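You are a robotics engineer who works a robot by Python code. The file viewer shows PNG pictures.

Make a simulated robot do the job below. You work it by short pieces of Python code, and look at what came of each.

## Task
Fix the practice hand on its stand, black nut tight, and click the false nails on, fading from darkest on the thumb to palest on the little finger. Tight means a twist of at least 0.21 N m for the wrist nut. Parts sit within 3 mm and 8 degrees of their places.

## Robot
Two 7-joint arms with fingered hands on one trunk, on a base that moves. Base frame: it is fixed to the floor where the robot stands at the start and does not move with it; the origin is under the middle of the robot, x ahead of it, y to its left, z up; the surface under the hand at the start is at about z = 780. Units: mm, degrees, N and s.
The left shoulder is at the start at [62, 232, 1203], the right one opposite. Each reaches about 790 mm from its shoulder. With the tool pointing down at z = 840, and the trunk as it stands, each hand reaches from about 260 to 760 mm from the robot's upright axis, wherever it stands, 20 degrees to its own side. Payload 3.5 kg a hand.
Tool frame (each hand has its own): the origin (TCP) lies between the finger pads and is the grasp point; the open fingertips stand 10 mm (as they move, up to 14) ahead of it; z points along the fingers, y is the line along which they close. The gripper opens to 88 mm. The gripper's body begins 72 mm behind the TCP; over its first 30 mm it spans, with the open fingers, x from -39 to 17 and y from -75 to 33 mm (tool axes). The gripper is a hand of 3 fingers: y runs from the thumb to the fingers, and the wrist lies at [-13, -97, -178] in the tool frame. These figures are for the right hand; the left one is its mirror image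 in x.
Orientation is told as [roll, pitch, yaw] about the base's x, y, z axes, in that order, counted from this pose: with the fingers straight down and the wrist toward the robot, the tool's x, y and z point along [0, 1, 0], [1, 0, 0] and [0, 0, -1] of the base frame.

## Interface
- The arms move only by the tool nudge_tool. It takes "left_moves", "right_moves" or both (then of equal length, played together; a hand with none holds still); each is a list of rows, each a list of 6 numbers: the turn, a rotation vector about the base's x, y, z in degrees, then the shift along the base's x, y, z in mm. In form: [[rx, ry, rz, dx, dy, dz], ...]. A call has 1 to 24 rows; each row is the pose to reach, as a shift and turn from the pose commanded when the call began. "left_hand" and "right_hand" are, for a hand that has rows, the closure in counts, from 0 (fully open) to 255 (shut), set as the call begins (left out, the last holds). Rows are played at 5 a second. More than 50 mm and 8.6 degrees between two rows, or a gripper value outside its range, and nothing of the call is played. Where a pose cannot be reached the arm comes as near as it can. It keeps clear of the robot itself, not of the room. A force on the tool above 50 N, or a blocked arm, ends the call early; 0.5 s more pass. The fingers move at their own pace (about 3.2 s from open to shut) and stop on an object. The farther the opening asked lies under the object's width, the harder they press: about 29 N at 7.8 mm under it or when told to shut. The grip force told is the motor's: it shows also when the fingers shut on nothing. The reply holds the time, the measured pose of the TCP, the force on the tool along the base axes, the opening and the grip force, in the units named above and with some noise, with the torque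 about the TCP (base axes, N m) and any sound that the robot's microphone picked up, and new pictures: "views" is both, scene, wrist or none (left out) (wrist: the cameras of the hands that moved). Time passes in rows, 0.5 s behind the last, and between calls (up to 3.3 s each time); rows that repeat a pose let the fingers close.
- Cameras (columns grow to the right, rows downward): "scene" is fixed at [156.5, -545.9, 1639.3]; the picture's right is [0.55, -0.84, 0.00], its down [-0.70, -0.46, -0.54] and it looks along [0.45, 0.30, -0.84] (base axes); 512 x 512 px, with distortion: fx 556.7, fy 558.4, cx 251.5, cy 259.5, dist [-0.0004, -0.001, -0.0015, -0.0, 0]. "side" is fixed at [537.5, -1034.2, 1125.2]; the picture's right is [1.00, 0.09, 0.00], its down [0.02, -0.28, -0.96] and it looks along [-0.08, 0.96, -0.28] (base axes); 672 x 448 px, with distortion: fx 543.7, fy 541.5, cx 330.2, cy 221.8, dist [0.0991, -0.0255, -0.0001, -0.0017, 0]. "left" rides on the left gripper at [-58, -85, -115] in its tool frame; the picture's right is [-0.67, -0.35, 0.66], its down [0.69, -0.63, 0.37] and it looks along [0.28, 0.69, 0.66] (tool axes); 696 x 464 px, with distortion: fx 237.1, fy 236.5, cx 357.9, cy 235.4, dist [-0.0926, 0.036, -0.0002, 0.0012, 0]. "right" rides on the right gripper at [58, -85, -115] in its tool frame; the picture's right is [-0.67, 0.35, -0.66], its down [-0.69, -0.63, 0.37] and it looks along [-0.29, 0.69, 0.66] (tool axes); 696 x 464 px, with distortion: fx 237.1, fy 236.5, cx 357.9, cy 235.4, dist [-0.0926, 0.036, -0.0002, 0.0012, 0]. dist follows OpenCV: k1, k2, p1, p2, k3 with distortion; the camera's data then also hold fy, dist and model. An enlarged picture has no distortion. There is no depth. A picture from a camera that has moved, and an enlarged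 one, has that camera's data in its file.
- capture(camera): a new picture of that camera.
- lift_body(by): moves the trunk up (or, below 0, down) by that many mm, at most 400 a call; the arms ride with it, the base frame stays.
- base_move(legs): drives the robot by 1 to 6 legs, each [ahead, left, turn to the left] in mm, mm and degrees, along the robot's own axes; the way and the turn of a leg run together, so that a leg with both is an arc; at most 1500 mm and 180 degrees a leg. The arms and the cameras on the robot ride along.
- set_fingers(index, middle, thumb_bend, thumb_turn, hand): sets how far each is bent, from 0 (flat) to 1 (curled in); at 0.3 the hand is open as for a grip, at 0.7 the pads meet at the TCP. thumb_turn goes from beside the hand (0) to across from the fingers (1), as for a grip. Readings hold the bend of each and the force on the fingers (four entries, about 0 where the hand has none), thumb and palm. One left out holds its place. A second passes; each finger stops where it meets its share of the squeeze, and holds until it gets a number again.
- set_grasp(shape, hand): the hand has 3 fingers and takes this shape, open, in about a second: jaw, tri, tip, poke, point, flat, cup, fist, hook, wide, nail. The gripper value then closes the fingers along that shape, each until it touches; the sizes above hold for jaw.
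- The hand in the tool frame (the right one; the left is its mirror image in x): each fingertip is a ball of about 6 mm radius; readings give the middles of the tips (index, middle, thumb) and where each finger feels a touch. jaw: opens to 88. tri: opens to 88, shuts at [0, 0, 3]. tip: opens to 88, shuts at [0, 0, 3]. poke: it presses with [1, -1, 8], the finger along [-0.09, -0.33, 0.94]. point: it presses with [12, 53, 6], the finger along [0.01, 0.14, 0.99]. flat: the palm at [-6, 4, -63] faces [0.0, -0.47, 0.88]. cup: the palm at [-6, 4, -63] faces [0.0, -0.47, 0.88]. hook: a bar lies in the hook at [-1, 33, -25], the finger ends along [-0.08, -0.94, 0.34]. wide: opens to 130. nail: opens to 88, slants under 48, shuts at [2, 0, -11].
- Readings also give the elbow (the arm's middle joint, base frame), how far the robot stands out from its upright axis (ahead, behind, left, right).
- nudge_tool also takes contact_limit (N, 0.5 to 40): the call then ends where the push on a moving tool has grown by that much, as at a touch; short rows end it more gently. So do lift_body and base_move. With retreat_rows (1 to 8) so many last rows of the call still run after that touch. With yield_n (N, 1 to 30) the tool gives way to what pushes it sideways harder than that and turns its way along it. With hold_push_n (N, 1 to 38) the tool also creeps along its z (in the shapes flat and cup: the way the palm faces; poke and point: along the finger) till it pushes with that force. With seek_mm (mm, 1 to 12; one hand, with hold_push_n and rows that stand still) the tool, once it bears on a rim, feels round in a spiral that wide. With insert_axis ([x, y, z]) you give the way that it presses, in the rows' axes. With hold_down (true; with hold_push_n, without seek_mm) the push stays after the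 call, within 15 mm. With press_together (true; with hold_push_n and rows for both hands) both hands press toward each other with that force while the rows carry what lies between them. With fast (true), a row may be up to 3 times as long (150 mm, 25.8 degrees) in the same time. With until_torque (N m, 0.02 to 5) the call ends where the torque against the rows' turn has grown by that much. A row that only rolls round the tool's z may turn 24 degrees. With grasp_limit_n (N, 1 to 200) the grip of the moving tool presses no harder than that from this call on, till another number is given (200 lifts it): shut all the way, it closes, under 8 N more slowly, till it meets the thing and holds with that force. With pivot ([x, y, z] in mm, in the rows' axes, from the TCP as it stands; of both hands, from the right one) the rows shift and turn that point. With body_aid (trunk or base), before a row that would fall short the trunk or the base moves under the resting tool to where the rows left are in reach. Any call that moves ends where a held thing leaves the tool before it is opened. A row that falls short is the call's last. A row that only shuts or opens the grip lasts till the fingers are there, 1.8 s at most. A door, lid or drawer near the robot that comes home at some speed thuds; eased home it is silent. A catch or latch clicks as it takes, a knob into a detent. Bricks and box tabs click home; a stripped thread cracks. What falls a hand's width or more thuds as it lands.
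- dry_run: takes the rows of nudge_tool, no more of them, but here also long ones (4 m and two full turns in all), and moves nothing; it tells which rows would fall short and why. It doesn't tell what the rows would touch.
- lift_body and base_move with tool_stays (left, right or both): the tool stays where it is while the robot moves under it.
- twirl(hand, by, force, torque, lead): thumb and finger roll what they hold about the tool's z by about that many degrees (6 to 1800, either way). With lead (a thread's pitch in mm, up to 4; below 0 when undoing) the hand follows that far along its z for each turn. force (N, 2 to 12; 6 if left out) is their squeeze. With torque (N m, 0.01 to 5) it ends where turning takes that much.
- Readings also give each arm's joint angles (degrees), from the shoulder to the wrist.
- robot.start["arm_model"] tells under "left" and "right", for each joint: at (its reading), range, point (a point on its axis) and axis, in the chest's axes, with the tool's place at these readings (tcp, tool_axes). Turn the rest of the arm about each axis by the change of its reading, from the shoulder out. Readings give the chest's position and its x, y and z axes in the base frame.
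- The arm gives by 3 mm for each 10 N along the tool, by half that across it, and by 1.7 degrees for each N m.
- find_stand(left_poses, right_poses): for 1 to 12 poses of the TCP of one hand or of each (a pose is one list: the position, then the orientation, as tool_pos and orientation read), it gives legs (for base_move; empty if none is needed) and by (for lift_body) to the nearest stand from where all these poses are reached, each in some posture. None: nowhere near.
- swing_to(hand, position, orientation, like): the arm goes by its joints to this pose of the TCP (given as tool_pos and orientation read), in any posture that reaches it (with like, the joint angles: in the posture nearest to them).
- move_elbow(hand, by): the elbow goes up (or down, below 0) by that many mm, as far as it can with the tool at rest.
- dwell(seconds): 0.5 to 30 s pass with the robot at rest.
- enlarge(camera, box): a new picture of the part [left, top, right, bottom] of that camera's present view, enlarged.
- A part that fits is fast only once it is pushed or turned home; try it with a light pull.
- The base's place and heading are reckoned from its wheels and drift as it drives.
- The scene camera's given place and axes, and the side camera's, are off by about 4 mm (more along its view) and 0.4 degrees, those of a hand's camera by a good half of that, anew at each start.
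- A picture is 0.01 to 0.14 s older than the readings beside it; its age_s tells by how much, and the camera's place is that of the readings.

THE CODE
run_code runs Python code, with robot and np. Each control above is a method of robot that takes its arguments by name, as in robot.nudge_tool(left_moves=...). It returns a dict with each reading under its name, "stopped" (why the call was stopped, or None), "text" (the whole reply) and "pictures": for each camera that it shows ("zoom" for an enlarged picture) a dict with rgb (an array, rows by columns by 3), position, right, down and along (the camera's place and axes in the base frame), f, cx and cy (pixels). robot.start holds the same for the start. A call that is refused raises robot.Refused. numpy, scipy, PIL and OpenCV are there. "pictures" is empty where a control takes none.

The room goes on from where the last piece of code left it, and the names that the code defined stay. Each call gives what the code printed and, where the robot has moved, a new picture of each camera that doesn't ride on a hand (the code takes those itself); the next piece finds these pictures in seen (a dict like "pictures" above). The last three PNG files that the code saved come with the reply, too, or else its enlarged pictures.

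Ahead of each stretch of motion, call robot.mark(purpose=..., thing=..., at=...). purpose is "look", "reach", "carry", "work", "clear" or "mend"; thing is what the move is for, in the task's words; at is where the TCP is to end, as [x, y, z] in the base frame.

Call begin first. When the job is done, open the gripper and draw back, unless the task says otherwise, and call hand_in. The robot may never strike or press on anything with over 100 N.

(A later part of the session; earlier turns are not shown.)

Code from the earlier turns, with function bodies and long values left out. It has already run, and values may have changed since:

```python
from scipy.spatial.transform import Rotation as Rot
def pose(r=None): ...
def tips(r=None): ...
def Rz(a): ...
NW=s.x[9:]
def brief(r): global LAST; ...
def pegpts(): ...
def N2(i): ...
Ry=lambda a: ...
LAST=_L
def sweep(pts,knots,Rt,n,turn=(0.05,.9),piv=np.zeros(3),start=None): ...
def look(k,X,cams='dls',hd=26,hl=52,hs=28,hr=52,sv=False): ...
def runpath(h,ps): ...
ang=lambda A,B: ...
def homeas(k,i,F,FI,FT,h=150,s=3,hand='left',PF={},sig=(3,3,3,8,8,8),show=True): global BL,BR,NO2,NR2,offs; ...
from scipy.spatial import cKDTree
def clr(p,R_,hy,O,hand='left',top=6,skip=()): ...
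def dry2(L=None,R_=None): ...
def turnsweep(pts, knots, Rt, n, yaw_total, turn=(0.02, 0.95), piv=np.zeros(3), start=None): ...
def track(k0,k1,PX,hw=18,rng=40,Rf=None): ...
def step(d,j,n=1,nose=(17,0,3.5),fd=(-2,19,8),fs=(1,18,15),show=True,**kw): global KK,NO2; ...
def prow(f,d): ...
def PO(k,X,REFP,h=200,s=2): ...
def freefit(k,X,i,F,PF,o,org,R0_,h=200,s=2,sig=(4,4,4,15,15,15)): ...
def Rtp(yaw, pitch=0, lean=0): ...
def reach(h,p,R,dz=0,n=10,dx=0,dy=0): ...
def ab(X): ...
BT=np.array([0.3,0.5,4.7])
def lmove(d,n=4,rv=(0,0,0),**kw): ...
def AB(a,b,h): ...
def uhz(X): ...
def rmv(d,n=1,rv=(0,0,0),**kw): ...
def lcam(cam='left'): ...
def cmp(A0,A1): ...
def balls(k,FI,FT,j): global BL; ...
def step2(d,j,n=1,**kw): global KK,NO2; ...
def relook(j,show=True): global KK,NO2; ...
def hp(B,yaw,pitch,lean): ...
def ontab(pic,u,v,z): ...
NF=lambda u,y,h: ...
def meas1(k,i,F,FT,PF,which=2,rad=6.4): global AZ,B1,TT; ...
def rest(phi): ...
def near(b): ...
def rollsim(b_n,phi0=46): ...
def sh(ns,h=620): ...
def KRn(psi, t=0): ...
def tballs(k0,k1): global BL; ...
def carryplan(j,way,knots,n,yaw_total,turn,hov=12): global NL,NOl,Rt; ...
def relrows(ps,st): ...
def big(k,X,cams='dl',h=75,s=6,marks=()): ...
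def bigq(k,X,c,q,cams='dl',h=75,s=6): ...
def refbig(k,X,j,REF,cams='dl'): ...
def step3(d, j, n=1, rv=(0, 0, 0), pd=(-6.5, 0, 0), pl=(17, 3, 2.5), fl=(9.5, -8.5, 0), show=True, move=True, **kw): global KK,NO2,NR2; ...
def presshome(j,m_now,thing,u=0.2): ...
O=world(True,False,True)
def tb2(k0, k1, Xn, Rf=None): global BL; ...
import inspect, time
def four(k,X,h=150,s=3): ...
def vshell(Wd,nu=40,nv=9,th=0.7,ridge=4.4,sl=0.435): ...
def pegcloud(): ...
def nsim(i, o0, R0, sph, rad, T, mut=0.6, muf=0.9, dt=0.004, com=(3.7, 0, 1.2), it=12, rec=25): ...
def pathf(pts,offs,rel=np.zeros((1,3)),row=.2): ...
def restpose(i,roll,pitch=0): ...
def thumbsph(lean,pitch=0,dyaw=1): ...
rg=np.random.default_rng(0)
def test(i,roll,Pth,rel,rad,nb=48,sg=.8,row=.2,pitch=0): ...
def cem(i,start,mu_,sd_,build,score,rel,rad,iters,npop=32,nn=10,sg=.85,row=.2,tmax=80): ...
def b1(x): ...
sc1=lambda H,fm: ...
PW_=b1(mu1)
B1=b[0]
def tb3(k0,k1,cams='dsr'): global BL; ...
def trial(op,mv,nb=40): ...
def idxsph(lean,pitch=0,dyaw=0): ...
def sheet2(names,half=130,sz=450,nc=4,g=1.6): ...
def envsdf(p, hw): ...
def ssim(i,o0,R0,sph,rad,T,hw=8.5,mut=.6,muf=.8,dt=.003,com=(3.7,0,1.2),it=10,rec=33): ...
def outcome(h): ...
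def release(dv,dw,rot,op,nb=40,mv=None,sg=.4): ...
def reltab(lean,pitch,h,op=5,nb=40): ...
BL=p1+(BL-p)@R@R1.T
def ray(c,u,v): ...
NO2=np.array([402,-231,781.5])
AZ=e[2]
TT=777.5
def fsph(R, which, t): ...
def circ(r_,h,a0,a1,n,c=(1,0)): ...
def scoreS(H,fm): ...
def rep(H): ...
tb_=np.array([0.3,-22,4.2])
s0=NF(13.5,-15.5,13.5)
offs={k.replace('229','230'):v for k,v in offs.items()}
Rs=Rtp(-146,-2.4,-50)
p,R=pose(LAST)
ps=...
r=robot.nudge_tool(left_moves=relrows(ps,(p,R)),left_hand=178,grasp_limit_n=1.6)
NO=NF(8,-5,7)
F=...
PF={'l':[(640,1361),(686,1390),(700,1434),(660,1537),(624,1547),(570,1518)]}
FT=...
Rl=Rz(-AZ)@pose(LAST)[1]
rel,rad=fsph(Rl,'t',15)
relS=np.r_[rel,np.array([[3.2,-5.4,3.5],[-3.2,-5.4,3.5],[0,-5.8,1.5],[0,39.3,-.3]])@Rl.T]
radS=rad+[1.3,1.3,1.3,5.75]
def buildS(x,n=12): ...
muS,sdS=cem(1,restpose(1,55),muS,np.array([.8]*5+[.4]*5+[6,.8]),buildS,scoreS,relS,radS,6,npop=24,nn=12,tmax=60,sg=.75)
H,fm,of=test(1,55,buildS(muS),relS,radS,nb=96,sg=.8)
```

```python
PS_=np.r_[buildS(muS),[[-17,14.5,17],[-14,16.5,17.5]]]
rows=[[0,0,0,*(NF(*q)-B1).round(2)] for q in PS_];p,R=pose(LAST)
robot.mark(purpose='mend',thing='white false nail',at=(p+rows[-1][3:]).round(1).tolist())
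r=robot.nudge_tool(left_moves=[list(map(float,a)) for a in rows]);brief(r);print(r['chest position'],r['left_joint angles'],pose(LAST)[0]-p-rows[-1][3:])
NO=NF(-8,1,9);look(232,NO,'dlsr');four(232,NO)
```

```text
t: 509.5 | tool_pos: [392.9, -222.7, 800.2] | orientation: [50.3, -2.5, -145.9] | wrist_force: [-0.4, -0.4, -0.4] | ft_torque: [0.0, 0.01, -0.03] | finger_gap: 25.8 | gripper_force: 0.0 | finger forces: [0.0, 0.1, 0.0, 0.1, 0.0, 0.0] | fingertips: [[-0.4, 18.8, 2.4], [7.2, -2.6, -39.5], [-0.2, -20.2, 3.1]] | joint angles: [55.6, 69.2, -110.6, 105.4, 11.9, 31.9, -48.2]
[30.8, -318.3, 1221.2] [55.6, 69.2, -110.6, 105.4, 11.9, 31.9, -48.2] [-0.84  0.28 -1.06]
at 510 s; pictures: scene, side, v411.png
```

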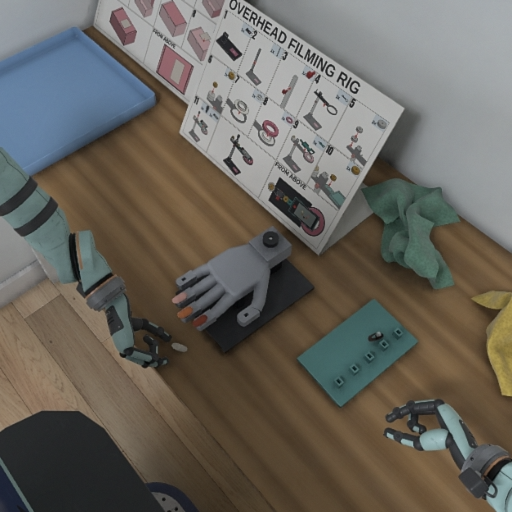

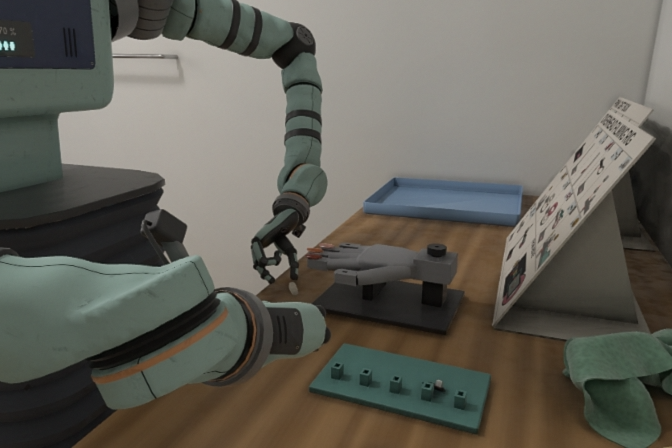

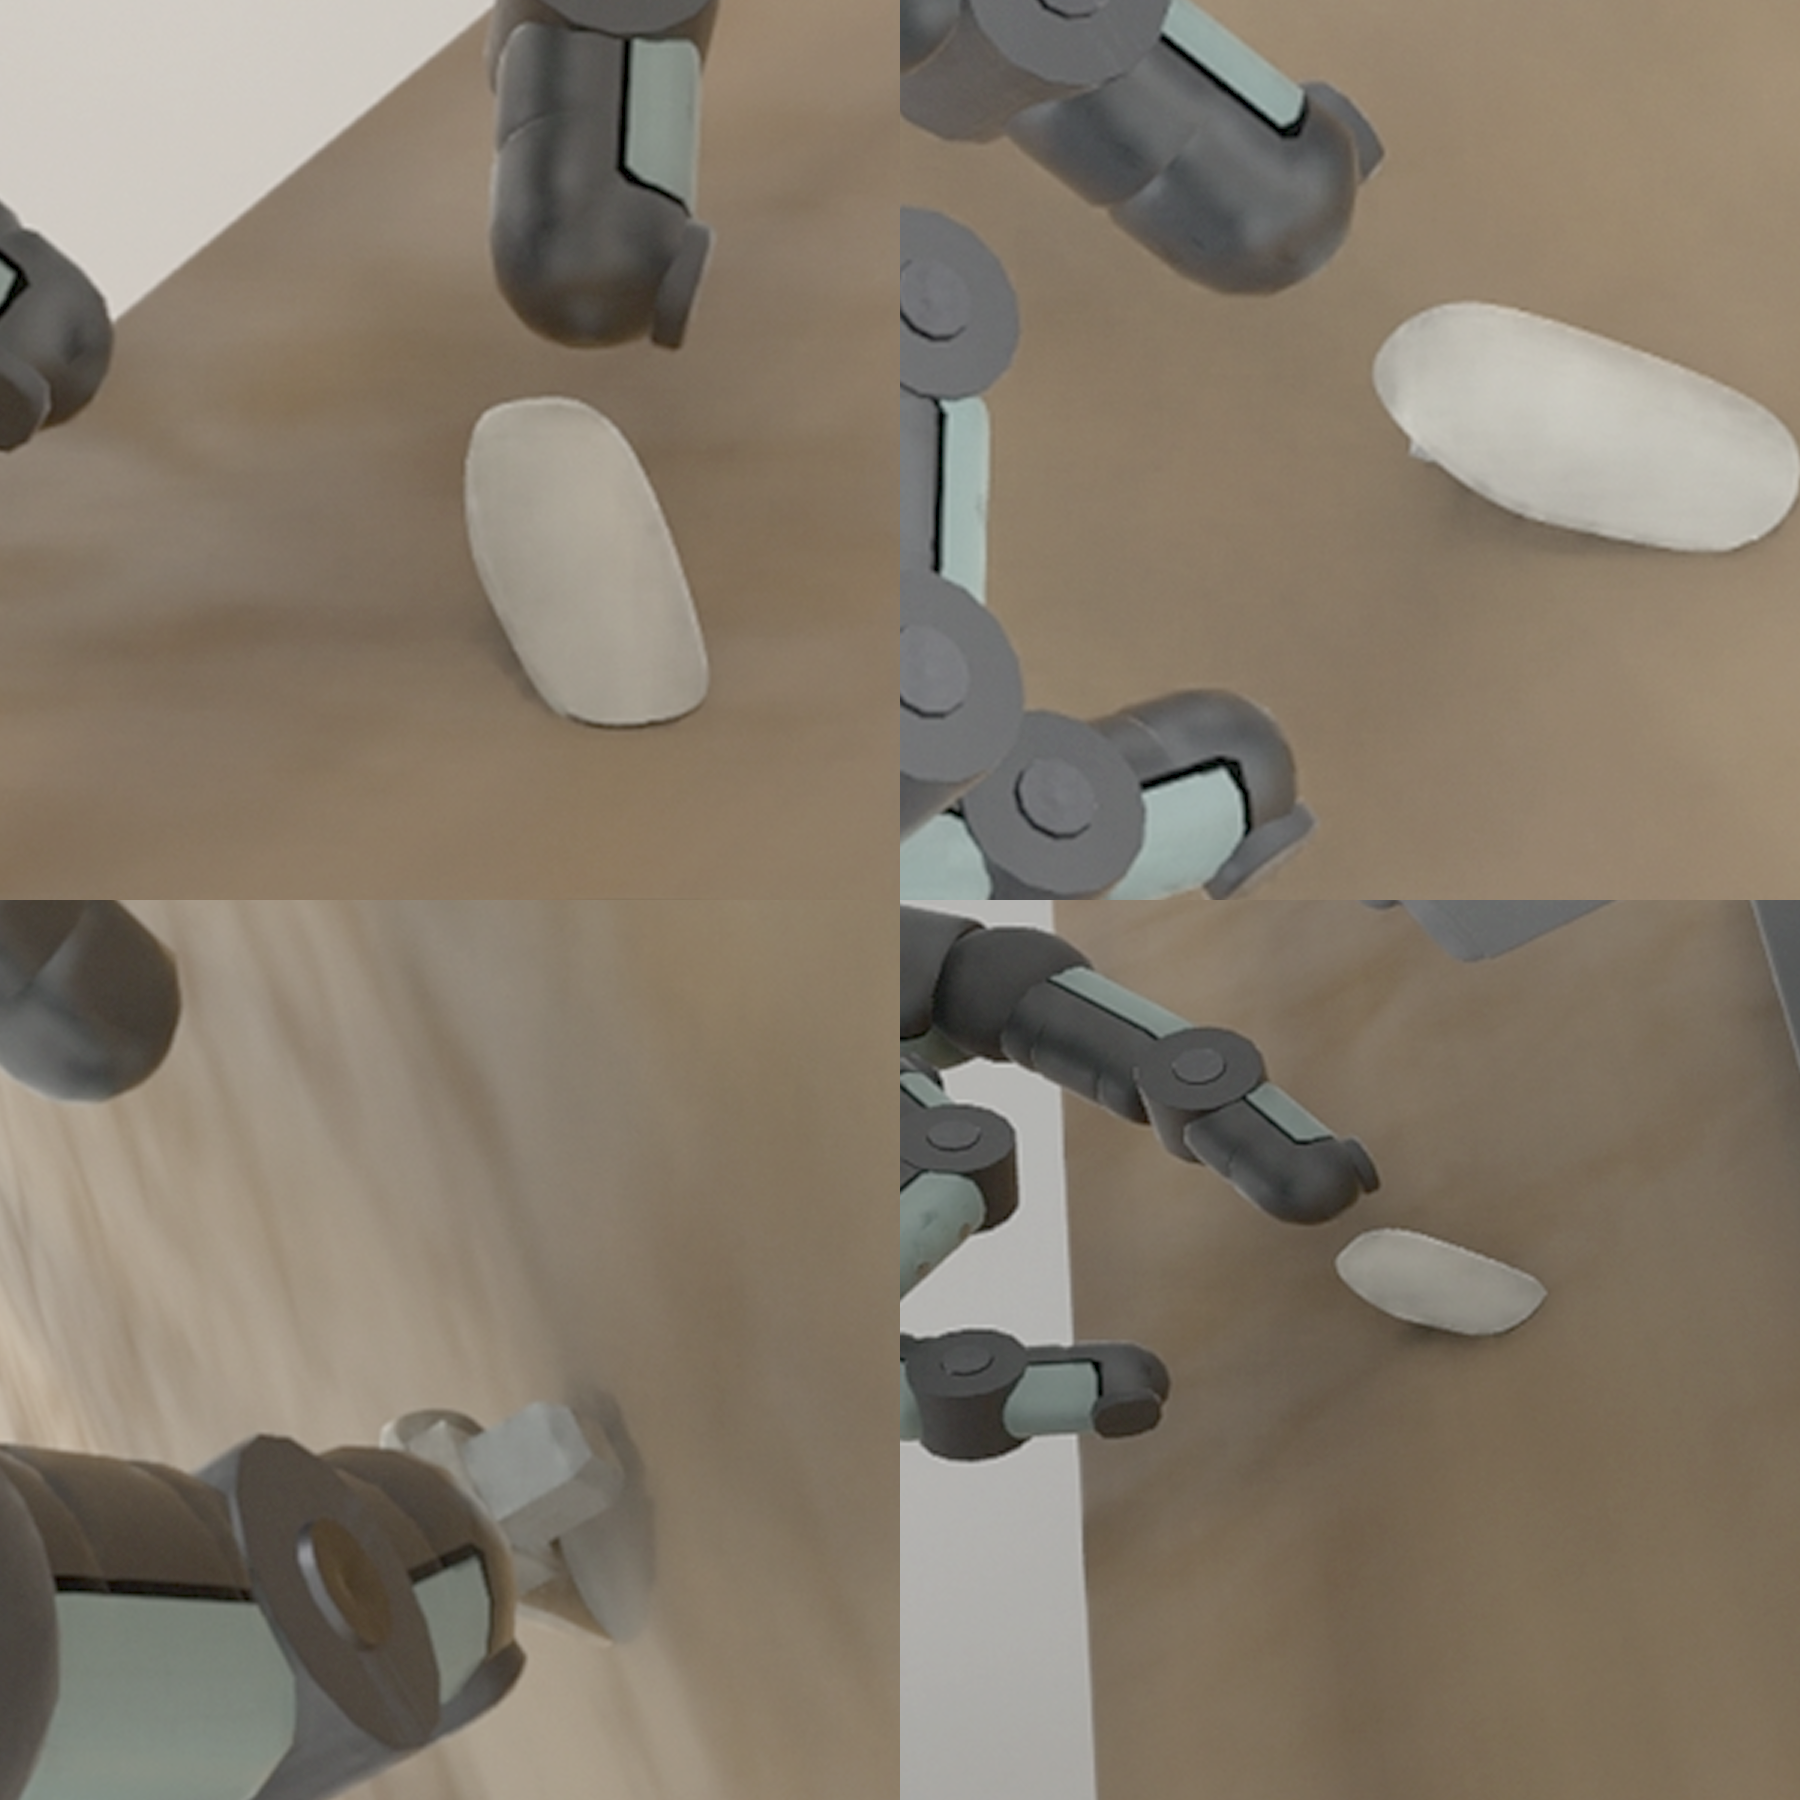

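```python
NOa,AZa=NO2.copy(),AZ
NO2=NF(2,5,6.4);NR2=Rz(-73)@Ry(29)
F={'d':[(550,397),(500,403),(474,425),(465,490),(480,570),(520,650),(562,714),(620,725),(685,714),(708,680),(690,585),(650,480),(605,415)],
's':[(1373,372),(1395,332),(1440,305),(1490,304),(1600,338),(1720,385),(1785,430),(1790,505),(1730,549),(1640,543),(1530,516),(1460,478),(1395,420)],
'r':[(1336,1263),(1355,1238),(1395,1229),(1460,1247),(1520,1270),(1546,1293),(1520,1322),(1475,1334),(1410,1321),(1360,1295)],'l':[(382,1435),(400,1417),(435,1409),(560,1623),(610,1641)]}
PF={'l':[(500,1421),(535,1403),(567,1407),(595,1450),(612,1495),(570,1525),(528,1546)]}
FI={'d':[(70,250),(100,290),(112,335),(103,380),(75,413)],'s':[(1170,695),(1210,688),(1255,704),(1287,742),(1297,785)],'l':[(165,950),(181,1000),(165,1060),(120,1096),(75,1101),(25,1078)],'r':[(1140,1348),(1163,1365),(1168,1388)]}
FT={'d':[(491,240),(500,285),(528,325),(570,346),(620,346),(648,337)],'s':[(1180,268),(1230,292),(1280,291),(1322,265),(1349,220),(1357,180)],'l':[(350,1446),(400,1451),(450,1480),(492,1530),(514,1590)],'r':[(1268,1212),(1305,1224),(1340,1214),(1359,1190)]}
homeas(232,1,F,FI,FT,PF=PF);e=Rot.from_matrix(NR2).as_euler('xyz',degrees=True);AZ=e[2];print(NO2,e,(NO2-NOa)@Rz(AZa),AZ-AZa,(NO2+pegpts()@NR2.T)[:,2].min(),(NO2+N2(1)@NR2.T)[:,2].min());print((BL-NF(0,0,0))@Rz(AZ),(BL-np.r_[NOa[:2],TT])@Rz(AZa))
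o_,R_=restpose(1,55);mt,mf,dz,du=[a.ravel() for a in np.meshgrid([.5,.8,1.0,1.4],[.4,.9,1.5],[-1,0,1],[0,1.5],indexing='ij')];B=len(mt)
H,fm=nsim(1,np.tile(o_,(B,1)),np.tile(R_,(B,1,1)),pathf(PS_,np.c_[du,0*du,dz],relS,.2),radS,3.4,mut=mt,muf=mf)
az=np.degrees(np.unwrap(np.radians(H[:,:,5]),axis=0))[-1]
for k in range(0,B,6): print(mt[k],mf[k],[(int(H[-1,j,3]),int(az[j])) for j in range(k,k+6)])
```

```text
nail [-1.32 -0.49 -0.35 -5.31  0.25  8.39] peg tip [-1.27 -1.04 -6.33] cost 18.6 {'d232_n': [-0.8, 1.2], 's232_n': [0.4, 0.9], 'r232_n': [-7.0, -19.3], 'l232_n': [-7.2, 4.0]}
(np.float64(5.81), np.float64(1.21)) (np.float64(6.41), np.float64(0.46)) 
balls in nail [[-15.59 -31.36   5.57]
 [-19.27   7.57   2.57]] 
read [[-12.07 -32.69   7.05]
 [-14.9    6.07   3.71]]
balls in tool [[ -1.94  17.03   1.82]
 [ -1.54 -22.19   1.63]]
nail in left tool [ -1.42 -13.15  20.44] [-110.5     0.78  132.82]
nail in right tool [115.14  84.66 339.19] [88.97 23.56 37.21]
[ 408.91 -229.62  783.93] [ -0.67  28.91 -63.4 ] [0.59 4.91 2.21] -6.9294104891120725 777.5043660139731 777.4410873009907
[[-10.78 -31.29  19.47]
 [-15.67   7.6   18.22]] [[-13.89 -24.85  19.47]
 [-14.05  14.34  18.22]]
0.5 0.4 [(0, 188), (0, 189), (0, 174), (0, 176), (0, 170), (0, 174)]
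0.5 0.9 [(0, 219), (0, 203), (0, 181), (0, 186), (0, 176), (0, 178)]
0.5 1.5 [(0, 219), (0, 205), (0, 189), (0, 201), (0, 173), (0, 178)]
0.8 0.4 [(0, 167), (0, 165), (0, 173), (0, 173), (0, 46), (55, 0)]
0.8 0.9 [(0, 209), (0, 201), (0, 215), (0, 208), (0, 202), (0, 193)]
0.8 1.5 [(0, 193), (0, 191), (0, 217), (0, 209), (-59, 76), (0, 195)]
1.0 0.4 [(-55, 52), (0, 101), (0, 59), (0, 55), (0, 33), (54, 0)]
1.0 0.9 [(0, 202), (0, 193), (0, 205), (0, 201), (-53, 110), (-54, 124)]
1.0 1.5 [(0, 176), (0, 189), (0, 203), (0, 205), (-54, 95), (-55, 111)]
1.4 0.4 [(-55, 73), (-55, 78), (0, 45), (0, 33), (0, 32), (55, 0)]
1.4 0.9 [(0, 169), (0, 178), (-59, 60), (-56, 89), (-48, 113), (-46, 102)]
1.4 1.5 [(0, 136), (0, 178), (-51, 79), (-60, 74), (-56, 96), (-54, 109)]
at 510 s; pictures: v412.png
```

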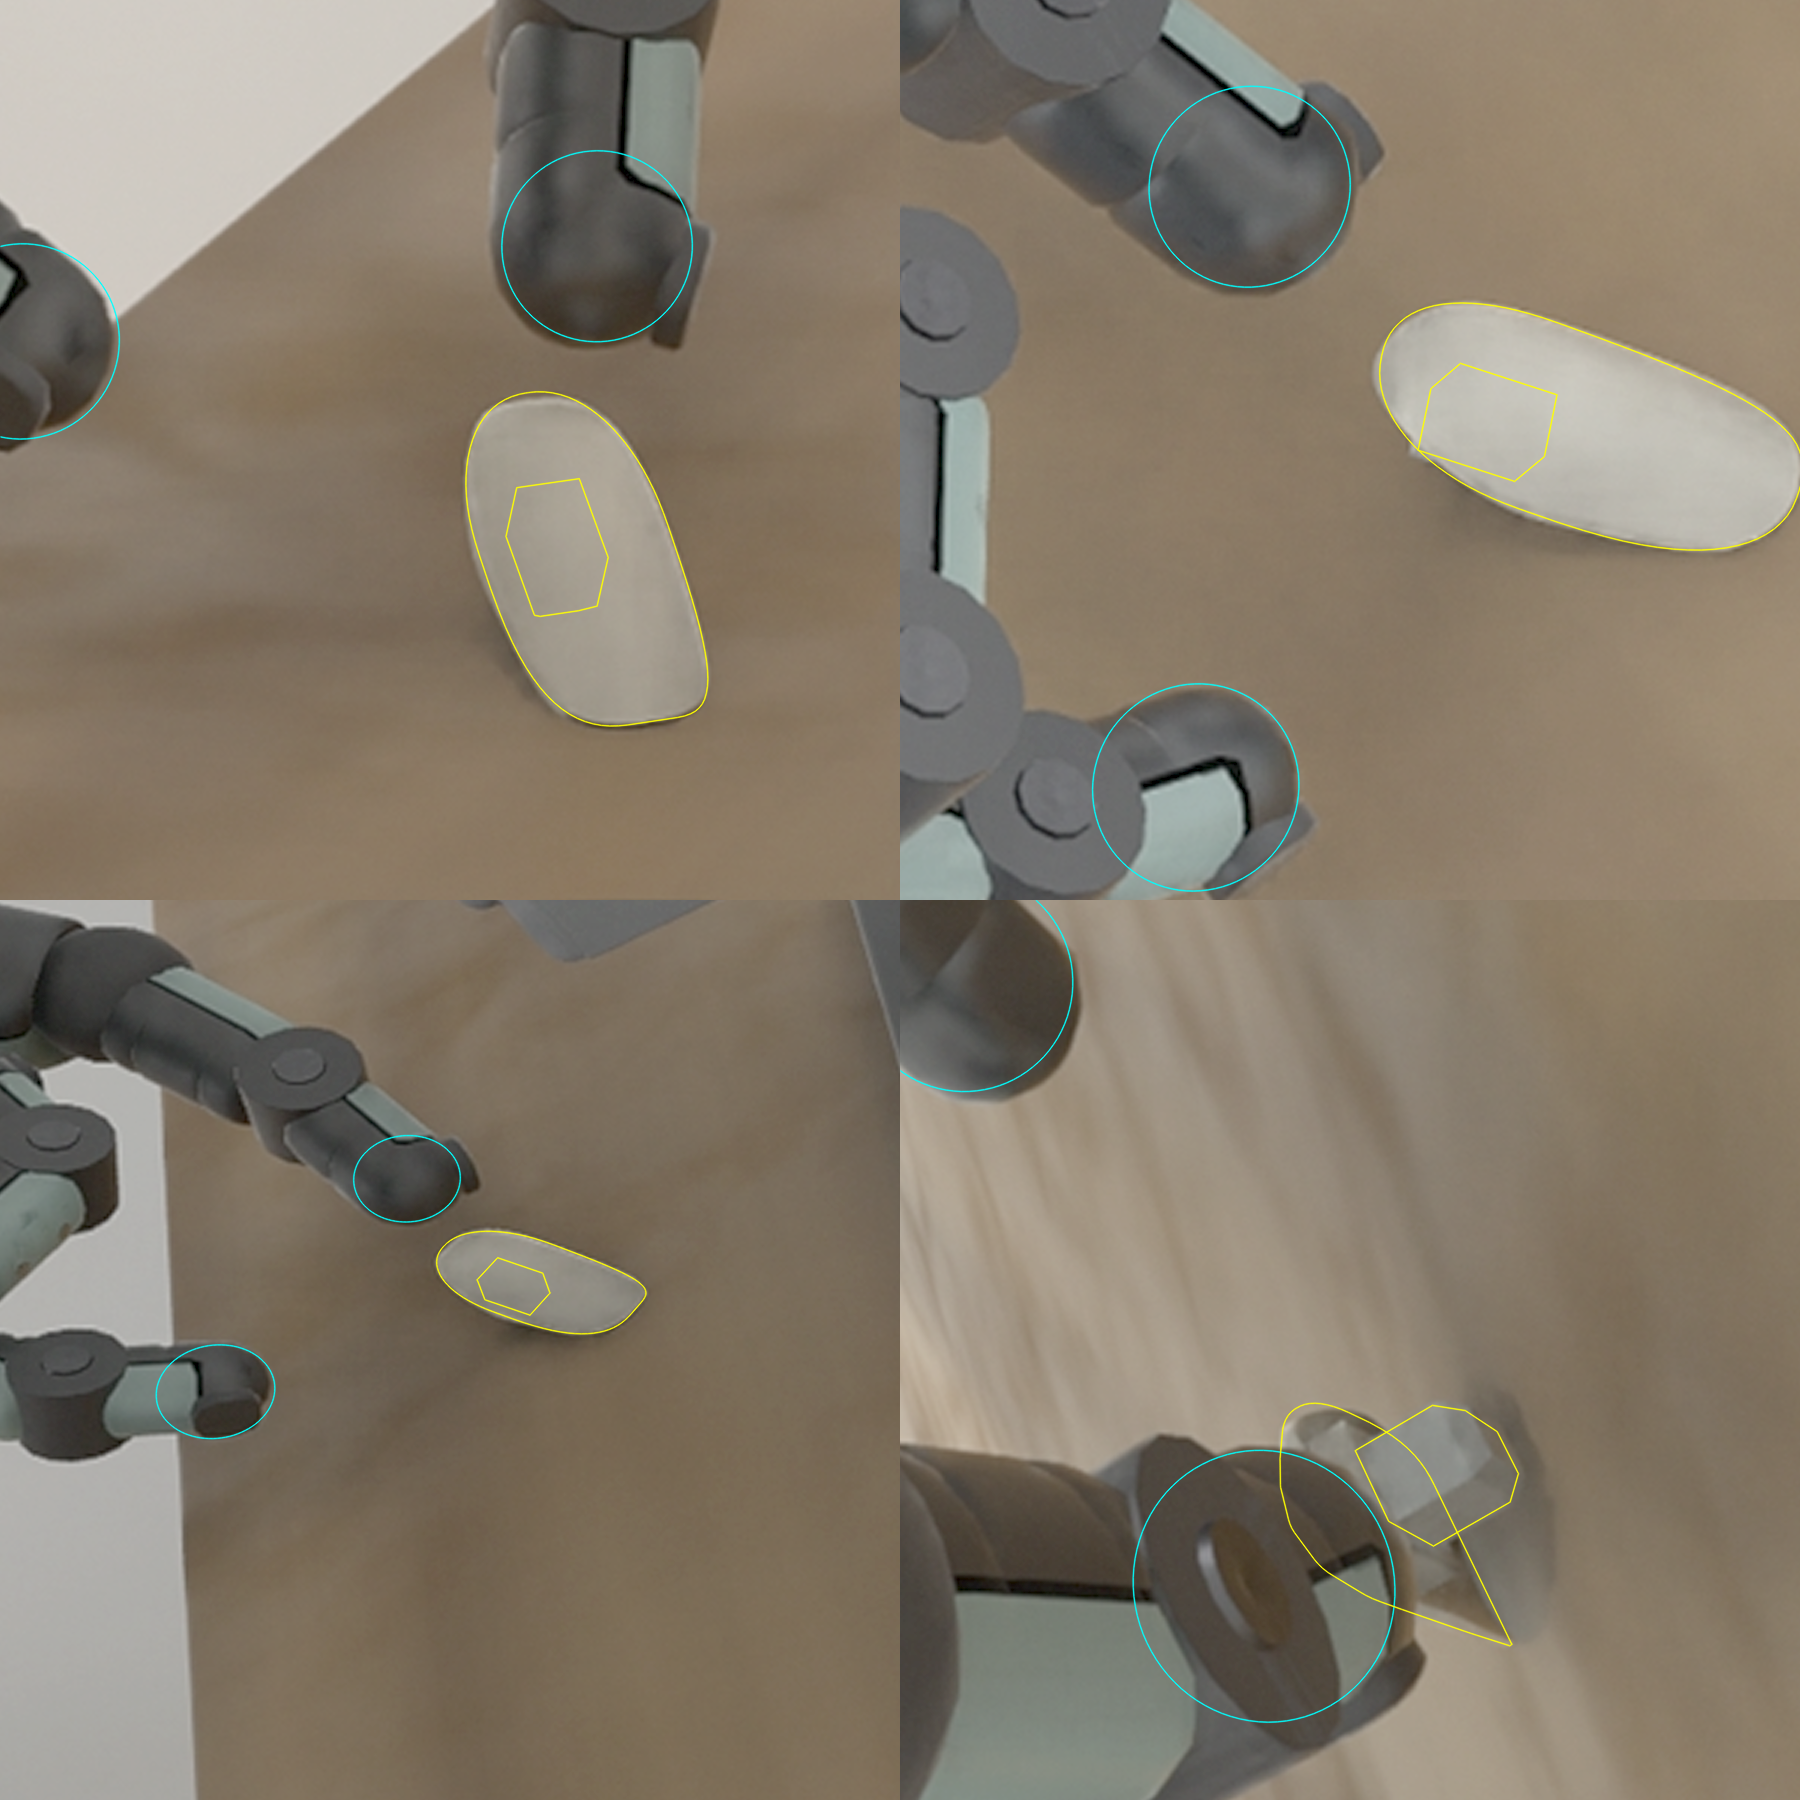

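```python
def nsim2(i,o0,R0,sph,rad,T,mut=.6,muf=.9,tg=0.,tf=0.,dt=.004,com=(3.7,0,1.2),it=10,rec=25,mnail=None):
    # as nsim, with twisting friction (lever tg on the table, tf on the fingers, mm) in an elliptic cone
    B=len(o0);com=np.array(com);S_=vshell(NW[i],16,3);PG_=pegpts()[4:]
    gr=[PG_[(np.sign(PG_[:,0])==a)&(np.sign(PG_[:,1])==b)]-com for a in(1,-1) for b in(1,-1)]
    gr+=[S_[(S_[:,0]>=a0)&(S_[:,0]<a1)&(S_[:,1]*b>1.5)]-com for a0,a1 in((-99,2),(2,11),(11,99)) for b in(1,-1)]+[S_[(np.abs(S_[:,1])<=1.5)&(S_[:,0]*a>4*a)]-com for a in(1,-1)]
    cl=[vshell(NW[i],110,61)-com,pegcloud()-com];tr_=[cKDTree(c) for c in cl]
    R=np.array(R0,float).copy();x=np.array(o0,float)+R@com;V=np.zeros((B,6));Ii=1/np.array([14.,48,50]);mut,muf,tg,tf=[np.broadcast_to(np.maximum(a,1e-3),B) for a in(mut,muf,tg,tf)];ns=len(rad)
    mn=muf if mnail is None else np.broadcast_to(mnail,B)
    nc=len(gr)+2*ns;lam=np.zeros((nc,B,3));tau=np.zeros((nc,B));ar=np.arange(B);H=[];fmax=np.zeros(B)
    for st in range(int(T/dt)):
        t=st*dt;V[:,2]-=9810*dt;V[:,3:]*=0.985;Iw=np.einsum('bij,j,bkj->bik',R,Ii,R);C=[]
        for j,g in enumerate(gr):
            z=R[:,2]@g.T;k=z.argmin(1);gap=x[:,2]+z[ar,k]
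            if gap.min()>1.5: lam[j]=0;continue
            C.append((j,np.einsum('bij,bj->bi',R,g[k]),np.tile([0,0,1.],(B,1)),gap,0,mut,.02,tg))
        s0=sph(t);sv=(sph(t+dt)-s0)/dt
        for a in range(ns):
            l=np.einsum('bji,bj->bi',R,s0[:,a]-x)
            for b in range(2):
                j=len(gr)+2*a+b;d,k=tr_[b].query(l,distance_upper_bound=rad[a]+1.5);ok=np.isfinite(d)
                if not ok.any(): lam[j]=0;continue
                k=np.where(ok,k,0);rr=np.einsum('bij,bj->bi',R,cl[b][k]);n=x+rr-s0[:,a];d=np.linalg.norm(n,axis=1);C.append((j,rr,n/d[:,None],np.where(ok,d-rad[a],50),sv[:,a],muf if rad[a]>3 else mn,.1,tf if rad[a]>3 else tf*0+1e-3))
        D=[]
        for j,rr,n,gap,vs,mu,reg,tt in C:
            K=np.zeros((B,3,3));K[:,0,1],K[:,0,2],K[:,1,2]=rr[:,2],-rr[:,1],rr[:,0];K-=K.transpose(0,2,1)
            J=np.concatenate([np.broadcast_to(np.eye(3),(B,3,3)),K],2);MJ=np.concatenate([np.broadcast_to(np.eye(3),(B,3,3)),Iw@K.transpose(0,2,1)],1);A=J@MJ
            an=np.einsum('bi,bij,bj->b',n,A,n);at_=np.trace(A,axis1=1,axis2=2)-an-1;In=(Iw@n[...,None])[...,0];L=tt/mu;at_=at_+L*L*(In*n).sum(1)
            lam[j]*=(gap<1)[:,None]*.98;tau[j]*=(gap<1)*.98*(np.abs(lam[j]).sum(1)>0);V+=(MJ@lam[j][...,None])[...,0];V[:,3:]+=In*(tau[j]*L)[:,None];D.append((j,J,MJ,n,gap,vs,mu,reg,an,at_,In,L))
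        for _ in range(it):
            for j,J,MJ,n,gap,vs,mu,reg,an,at_,In,L in D:
                u=(J@V[...,None])[...,0]-vs;un=(u*n).sum(1);ln=(lam[j]*n).sum(1);l2=np.maximum(0,ln-(un+np.where(gap>0,gap,.4*gap)/dt+reg*ln)/(an+reg))
                lt=lam[j]-ln[:,None]*n-.8*(u-un[:,None]*n)/at_[:,None];t2=tau[j]-.8*L*(V[:,3:]*n).sum(1)/at_;m=np.sqrt((lt*lt).sum(1)+t2*t2)+1e-9;f=np.minimum(1,mu*l2/m);new=l2[:,None]*n+lt*f[:,None];t2=t2*f
                V+=(MJ@(new-lam[j])[...,None])[...,0];V[:,3:]+=In*((t2-tau[j])*L)[:,None];lam[j]=new;tau[j]=t2
        fmax=np.maximum(fmax,np.linalg.norm(lam[len(gr):].sum(0),axis=1)/dt*1e-6)
        x+=V[:,:3]*dt;R=Rot.from_rotvec(V[:,3:]*dt).as_matrix()@R
        if st%rec==rec-1: H.append(np.c_[x-R@com,Rot.from_matrix(R).as_euler('xyz',degrees=True)])
    return np.array(H),fmax
o_,R_=restpose(1,55);mt,tg_,mf,dz,du=[a.ravel() for a in np.meshgrid([.5,1.0],[0,5,12],[.4,1,1.6],[-1,0,1],[0,1.5],indexing='ij')];B=len(mt);t0=time.time()
H,fm=nsim2(1,np.tile(o_,(B,1)),np.tile(R_,(B,1,1)),pathf(PS_,np.c_[du,0*du,dz],relS,.2),radS,3.4,mut=mt,muf=np.maximum(mf,1),mnail=mf,tg=tg_,tf=3)
az=np.degrees(np.unwrap(np.radians(H[:,:,5]),axis=0))[-1]
rel,rad=thumbsph(-50,-2.4);Pt=np.r_[PW_[1:],[[27.5,7.5,14]]]+[0,0,.3]
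H2,fm=nsim2(1,np.tile(o_,(B,1)),np.tile(R_,(B,1,1)),pathf(Pt,np.c_[du-.75,0*du,dz*.6],rel,.2),rad,1.8,mut=mt,muf=np.maximum(mf,1),mnail=mf,tg=tg_,tf=3)
for k in range(0,B,6): print(mt[k],tg_[k],mf[k],[(int(H[-1,j,3]),int(az[j])) for j in range(k,k+6)],'| tip',[(int(H2[-1,j,3]),int(H2[-1,j,5])) for j in range(k,k+6)],np.median(H2[-1,k:k+6,:2],0).round(1))
print(time.time()-t0)
```

```text
0.5 0 0.4 [(0, 56), (0, 65), (0, 145), (0, 126), (0, 100), (0, 111)] | tip [(0, 7), (0, -1), (0, 0), (0, -5), (0, -3), (0, -9)] [2.5 4.8]
0.5 0 1.0 [(0, 44), (0, 65), (0, 118), (0, 126), (0, 93), (0, 111)] | tip [(0, 9), (0, 0), (0, 1), (0, -4), (0, -2), (0, -9)] [3.5 5.1]
0.5 0 1.6 [(0, 79), (0, 92), (0, 152), (0, 129), (0, 118), (0, 141)] | tip [(0, 3), (0, -2), (0, -1), (0, -10), (0, -4), (0, -7)] [2.9 4.9]
0.5 5 0.4 [(0, 24), (0, 27), (0, 85), (55, 102), (0, 54), (0, 38)] | tip [(0, -8), (0, -10), (0, -11), (0, -12), (0, -12), (0, -17)] [2.7 7. ]
0.5 5 1.0 [(0, 15), (0, 27), (0, 51), (55, 102), (0, 49), (0, 38)] | tip [(0, -10), (0, -11), (0, -12), (0, -12), (0, -12), (0, -16)] [4.4 7.8]
0.5 5 1.6 [(0, 15), (0, 29), (0, 42), (55, 97), (54, 103), (54, 100)] | tip [(0, -11), (0, -10), (0, -11), (0, -10), (0, -11), (0, -14)] [3.7 7.1]
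0.5 12 0.4 [(55, 20), (55, 21), (54, 31), (54, 30), (55, 33), (0, -9)] | tip [(0, -16), (0, -16), (0, -16), (0, -16), (0, -17), (0, -18)] [3.3 8.3]
0.5 12 1.0 [(54, 21), (55, 20), (55, 31), (54, 27), (54, 34), (0, -9)] | tip [(0, -16), (0, -16), (0, -17), (0, -17), (0, -17), (0, -18)] [4.9 8.9]
0.5 12 1.6 [(55, 22), (55, 20), (55, 31), (55, 28), (54, 35), (54, 27)] | tip [(0, -16), (0, -16), (0, -17), (0, -16), (0, -16), (0, -18)] [4.3 8.5]
1.0 0 0.4 [(0, 25), (0, 27), (-54, 28), (0, 64), (-54, 58), (-47, 99)] | tip [(0, -7), (0, -6), (0, -10), (0, -9), (0, -8), (0, -16)] [3.3 5.7]
1.0 0 1.0 [(0, 24), (0, 32), (0, 42), (0, 64), (-56, 72), (-53, 111)] | tip [(0, -5), (0, -1), (0, -1), (0, -4), (0, -3), (0, -7)] [4.1 5.4]
1.0 0 1.6 [(0, 76), (0, 53), (-54, 34), (0, 90), (-51, 80), (-45, 110)] | tip [(0, -1), (0, -1), (0, -2), (0, -5), (0, -3), (0, -13)] [3.7 5.5]
1.0 5 0.4 [(0, 26), (0, 27), (0, 33), (-54, 23), (-54, 28), (0, 4)] | tip [(0, -11), (0, -10), (0, -11), (0, -12), (0, -11), (0, -17)] [3.3 6.3]
1.0 5 1.0 [(0, 25), (0, 27), (0, 33), (-54, 23), (-54, 29), (0, 4)] | tip [(0, -9), (0, -6), (0, -7), (0, -8), (0, -8), (0, -9)] [4.5 6.6]
1.0 5 1.6 [(0, 24), (-55, 17), (-54, 16), (0, 75), (-55, 37), (-55, 51)] | tip [(0, -8), (0, -6), (0, -7), (0, -7), (0, -6), (0, -15)] [4.1 6.4]
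1.0 12 0.4 [(0, 15), (0, 19), (0, 12), (0, 8), (-54, -21), (0, -9)] | tip [(0, -12), (0, -12), (0, -13), (0, -15), (0, -14), (0, -17)] [3.4 7.1]
1.0 12 1.0 [(0, 13), (0, 20), (0, 21), (0, 7), (0, 22), (0, -10)] | tip [(-50, -32), (0, -13), (0, -14), (0, -14), (0, -13), (0, -15)] [5.  8.3]
1.0 12 1.6 [(-55, -7), (-55, 0), (0, 20), (0, 33), (0, 25), (0, 58)] | tip [(0, -14), (0, -13), (0, -14), (0, -11), (0, -10), (0, -15)] [4.5 7.9]
14.409236431121826
at 510 s; pictures: none, as the robot has not moved
```

```python
def test2(i,start,Pth,rel,rad,nb=48,sg=.8,row=.2):
    of=rg.normal(0,sg,(nb,3));o_,R_=start;pr=np.c_[rg.uniform(.6,1.3,nb),rg.uniform(.9,1.6,nb),rg.uniform(.4,1.1,nb),rg.uniform(0,9,nb),rg.uniform(0,5,nb)]
    H,fm=nsim2(i,np.tile(o_,(nb,1)),np.tile(R_,(nb,1,1)),pathf(Pth,of,rel,row),rad,row*len(Pth)+.3,mut=pr[:,0],muf=pr[:,1],mnail=pr[:,2],tg=pr[:,3],tf=pr[:,4])
    return H,fm,of,pr
Rl=Rz(-AZ)@pose(LAST)[1];rel,rad=fsph(Rl,'t',15)
for r_ in (13,15.5,18):
    H,fm,of,pr=test2(1,restpose(1,0,29),circ(r_,8.6,75,-140,13,c=(0,-2)),rel,rad,nb=40,sg=.7);print(r_);rep(H)
p,R=pose(LAST);Rk=Rtp(AZ-90+.7,-2.4,-50);st=(NF(0,0,8.4)-Rk@BT,Rk)
for X in ((385,-380),(400,-400),(385,-420)):
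  for dl in (-115,-135,-155):
    X3=np.r_[X,TT+12];ps=turnsweep([NF(0,0,16),np.array([385,-300,TT+20]),X3],[0,.06,.4,1],Rz(dl)@Rk,22,dl,turn=(.2,1),piv=BT,start=st)
    ps2=turnsweep([X3+[0,0,25],X3+[0,0,25],X3],[0,.1,.9,1],Rz(dl+180)@Rk,24,180,turn=(0,1),piv=BT,start=ps[-1])
    print(X,dl,min(clr(p_,R_,14,O,top=1,skip=('table',)) for p_,R_ in ps),min(clr(p_,R_,17,O,top=1,skip=('table',)) for p_,R_ in ps2));print('  ',runpath('left',[st]+ps));print('  ',runpath('left',[st]+ps+ps2))
```

```text
13
  side+ 0.22 az [  8.  15.  25.  69. 111.] pos [ -0.1 -23. ] [4. 3.]
  up 0.65 az [-5.  3. 10. 14. 60.] pos [ -4.4 -26.6] [4.2 1.3]
  side- 0.08 az [-3. -0.  2. 10. 18.] pos [ -7.  -23.3] [2.5 1.6]
15.5
  side+ 0.3 az [-35. -14.  -3.   8.  67.] pos [-12.  -14.7] [ 7.2 12.1]
  up 0.48 az [-141.  -15.   -4.    8.   25.] pos [-11.8 -18.6] [ 7.  13.3]
  side- 0.12 az [-27. -27.  -0.   1.   4.] pos [-18.4 -21.2] [4.9 4.4]
18
  up 0.85 az [-122.  -39.   -9.    0.    0.] pos [-13.7  -4. ] [13.7  5.7]
(385, -380) -115 [(-22.0, 'cam', 'phand')] [(-21.7, 'cam', 'phand')]
   err 20 minmg 9 endmg 9 zw 908 q [  71.  -11. -115.   11. -120.  149. -115.] elb [ 332. -287. 1076.] wr [ 507. -462.  930.]
   err 20 minmg 1 endmg 1 zw 902 q [ -31.  -22.  -19.  109. -163.   37.   48.] elb [ -18. -187.  971.] wr [ 246. -275.  902.]
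(385, -380) -135 [(-22.0, 'cam', 'phand')] [(-21.7, 'cam', 'phand')]
   err 21 minmg 7 endmg 7 zw 908 q [  71.  -16. -116.   11. -135.  150. -128.] elb [ 311. -307. 1077.] wr [ 465. -500.  931.]
   err 21 minmg 4 endmg 4 zw 908 q [ -14.    6.  -27.  111. -160.   47.   66.] elb [ 67. -62. 925.] wr [ 291. -242.  912.]
(385, -380) -155 [(-22.0, 'cam', 'phand')] [(-22.0, 'cam', 'phand')]
   err 16 minmg 1 endmg 1 zw 908 q [  70.  -22. -116.   11. -149.  147. -138.] elb [ 286. -322. 1074.] wr [ 418. -529.  925.]
   err 154 minmg 1 endmg 1 zw 749 q [  40.    3.   -8.    3. -105.  100.  -48.] elb [ 327. -162.  991.] wr [ 475. -201.  749.]
(400, -400) -115 [(-22.0, 'cam', 'phand')] [(-21.5, 'cam', 'phand')]
   err 35 minmg 9 endmg 9 zw 908 q [  72.  -11. -106.   11. -126.  147. -112.] elb [ 334. -291. 1083.] wr [ 510. -469.  943.]
   err 188 minmg 1 endmg 1 zw 691 q [  26.  -22.  -87.    3.   68.   80. -117.] elb [ 176. -259.  968.] wr [ 231. -380.  713.]
(400, -400) -135 [(-22.0, 'cam', 'phand')] [(-21.7, 'cam', 'phand')]
   err 37 minmg 7 endmg 7 zw 908 q [  73.  -16. -112.   11. -135.  147. -125.] elb [ 313. -310. 1084.] wr [ 469. -507.  945.]
   err 37 minmg 2 endmg 2 zw 908 q [ -11.    1.  -26.  107. -162.   48.   65.] elb [ 78. -86. 921.] wr [ 306. -262.  912.]
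(400, -400) -155 [(-22.0, 'cam', 'phand')] [(-22.0, 'cam', 'phand')]
   err 30 minmg 1 endmg 1 zw 908 q [  72.  -22. -115.   11. -146.  143. -135.] elb [ 289. -325. 1081.] wr [ 423. -535.  938.]
   err 145 minmg 1 endmg 1 zw 766 q [  43.    2.    2.    3. -114.   95.  -42.] elb [ 336. -173. 1002.] wr [ 490. -227.  766.]
(385, -420) -115 [(-22.0, 'cam', 'phand')] [(-10.9, 'cam', 'phand')]
   err 38 minmg 9 endmg 9 zw 908 q [  72.  -13. -107.   11. -122.  146. -108.] elb [ 326. -299. 1084.] wr [ 494. -486.  945.]
   err 187 minmg 1 endmg 5 zw 694 q [  47.   26.  -98.  106.  130.   82. -167.] elb [ 360.  -78. 1013.] wr [ 249. -323.  912.]
(385, -420) -135 [(-22.0, 'cam', 'phand')] [(-10.7, 'cam', 'phand')]
   err 41 minmg 5 endmg 5 zw 908 q [  73.  -18. -109.   11. -137.  147. -123.] elb [ 304. -318. 1086.] wr [ 453. -522.  948.]
   err 41 minmg 1 endmg 1 zw 908 q [ -16.  -10.  -22.  106. -163.   52.   51.] elb [  44. -135.  932.] wr [ 291. -280.  909.]
(385, -420) -155 [(-22.0, 'cam', 'phand')] [(-9.4, 'cam', 'phand')]
   err 36 minmg 1 endmg 1 zw 908 q [  71.  -22. -100.   14. -163.  147. -135.] elb [ 287. -328. 1084.] wr [ 406. -548.  943.]
   err 148 minmg 1 endmg 1 zw 760 q [  43.   -1.    3.    3. -113.   92.  -41.] elb [ 327. -185.  999.] wr [ 473. -252.  760.]
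at 510 s; pictures: none, as the robot has not moved
```

```python
for uv in ((5,200),(100,322),(170,412),(240,500),(155,103),(12,183)):
    o_,d_=ray(seen['scene'],*uv);print(uv,(o_+d_*(TT-o_[2])/d_[2]).round(0))
for X in ((390,-130),(400,-90),(420,-60)):
  for dl in (115,135,155):
    X3=np.r_[X,TT+12];ps=turnsweep([NF(0,0,16),np.array([390,-185,TT+18]),X3],[0,.06,.4,1],Rz(dl)@Rk,22,dl,turn=(.1,1),piv=BT,start=st)
    ps2=turnsweep([X3+[0,0,15],X3+[0,0,15],X3],[0,.1,.9,1],Rz(dl-180)@Rk,24,-180,turn=(0,1),piv=BT,start=ps[-1])
    print(X,dl,min(clr(p_,R_,14,O,top=1,skip=('table',)) for p_,R_ in ps),min(clr(p_,R_,17,O,top=1,skip=('table',)) for p_,R_ in ps2));print('  ',runpath('left',[st]+ps));print('  ',runpath('left',[st]+ps+ps2))
    print('  ',dry2([st]+ps[1::2]+ps2[1::2])[:400])
```

```text
(5, 200) [471. 242. 777.]
(100, 322) [372. -95. 777.]
(170, 412) [ 313. -291.  777.]
(240, 500) [ 267. -454.  777.]
(155, 103) [852. 168. 777.]
(12, 183) [510. 263. 777.]
(390, -130) 115 [(24.7, 'tj', 'cap2')] [(55.5, 'wrist', 'f4')]
   err 0 minmg 9 endmg 9 zw 908 q [-38. -14. -10. 121. -32. -28. -25.] elb [ -50. -140.  977.] wr [ 228. -172.  912.]
   err 0 minmg 9 endmg 52 zw 908 q [ 56.  54. -95.  70. -87. 111. -63.] elb [ 394.   34. 1118.] wr [552. -88. 912.]
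   every row is in reach
(390, -130) 135 [(24.7, 'tj', 'cap2')] [(46.3, 'i2', 'orange')]
   err 0 minmg 8 endmg 13 zw 908 q [-29. -10. -18. 116. -53. -59.  22.] elb [ -14. -126.  954.] wr [ 252. -224.  912.]
   err 0 minmg 8 endmg 59 zw 908 q [ 40.  61. -73.  76. -84. 105. -48.] elb [ 347.   86. 1099.] wr [528. -36. 912.]
   every row is in reach
(390, -130) 155 [(24.7, 'tj', 'cap2')] [(27.6, 'palm', 'orange')]
   err 0 minmg 8 endmg 12 zw 908 q [-18. -11. -20. 108. -49. -89.  45.] elb [  36. -139.  935.] wr [ 293. -266.  912.]
   err 0 minmg 8 endmg 61 zw 908 q [ 22.  65. -54.  83. -79.  93. -32.] elb [ 292.  126. 1085.] wr [487.   6. 912.]
   every row is in reach
(400, -90) 115 [(24.7, 'tj', 'cap2')] [(77.3, 'm2', 'pink')]
   err 0 minmg 11 endmg 11 zw 908 q [-36. -12.  -2. 122. -16. -28. -36.] elb [ -43. -126.  970.] wr [ 238. -132.  912.]
   err 0 minmg 11 endmg 48 zw 908 q [ 54.  57. -94.  66. -91. 116. -72.] elb [ 387.   47. 1119.] wr [562. -48. 912.]
   every row is in reach
(400, -90) 135 [(24.7, 'tj', 'cap2')] [(60.5, 'i2', 'pink')]
   err 0 minmg 8 endmg 13 zw 908 q [-29. -10. -11. 118. -48. -52.  14.] elb [ -15. -122.  954.] wr [ 262. -184.  912.]
   err 0 minmg 8 endmg 52 zw 908 q [ 38.  62. -72.  70. -89. 112. -57.] elb [ 341.   94. 1101.] wr [538.   4. 912.]
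   every row is in reach
(400, -90) 155 [(24.7, 'tj', 'cap2')] [(43.1, 'palm', 'pink')]
   err 0 minmg 8 endmg 13 zw 908 q [-19. -10. -13. 111. -47. -82.  39.] elb [  33. -129.  934.] wr [ 303. -226.  912.]
   err 0 minmg 8 endmg 64 zw 908 q [ 21.  66. -52.  77. -81. 100. -40.] elb [ 288.  131. 1089.] wr [497.  46. 912.]
   every row is in reach
(420, -60) 115 [(24.7, 'tj', 'cap2')] [(86.5, 'i2', 'pink')]
   err 0 minmg 14 endmg 14 zw 908 q [-32.  -9.   3. 121.  -6. -30. -41.] elb [ -25. -107.  958.] wr [ 258. -102.  912.]
   err 0 minmg 14 endmg 42 zw 908 q [ 55.  55. -97.  57. -93. 122. -82.] elb [ 390.   40. 1118.] wr [582. -18. 912.]
   every row is in reach
(420, -60) 135 [(24.7, 'tj', 'cap2')] [(68.7, 'palm', 'pink')]
   err 0 minmg 10 endmg 13 zw 908 q [-26. -10.  -3. 117. -41. -49.   6.] elb [  -1. -120.  947.] wr [ 282. -154.  912.]
   err 0 minmg 10 endmg 46 zw 908 q [ 41.  62. -75.  61. -90. 118. -67.] elb [ 350.   86. 1103.] wr [558.  34. 912.]
   every row is in reach
(420, -60) 155 [(24.7, 'tj', 'cap2')] [(59.2, 'palm', 'pink')]
   err 0 minmg 8 endmg 14 zw 908 q [-16.  -9.  -7. 111. -44. -77.  33.] elb [  45. -124.  930.] wr [ 323. -196.  912.]
   err 0 minmg 8 endmg 57 zw 908 q [ 25.  66. -55.  68. -82. 107. -49.] elb [ 300.  125. 1093.] wr [517.  76. 912.]
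   every row is in reach
at 510 s; pictures: scene, side
```

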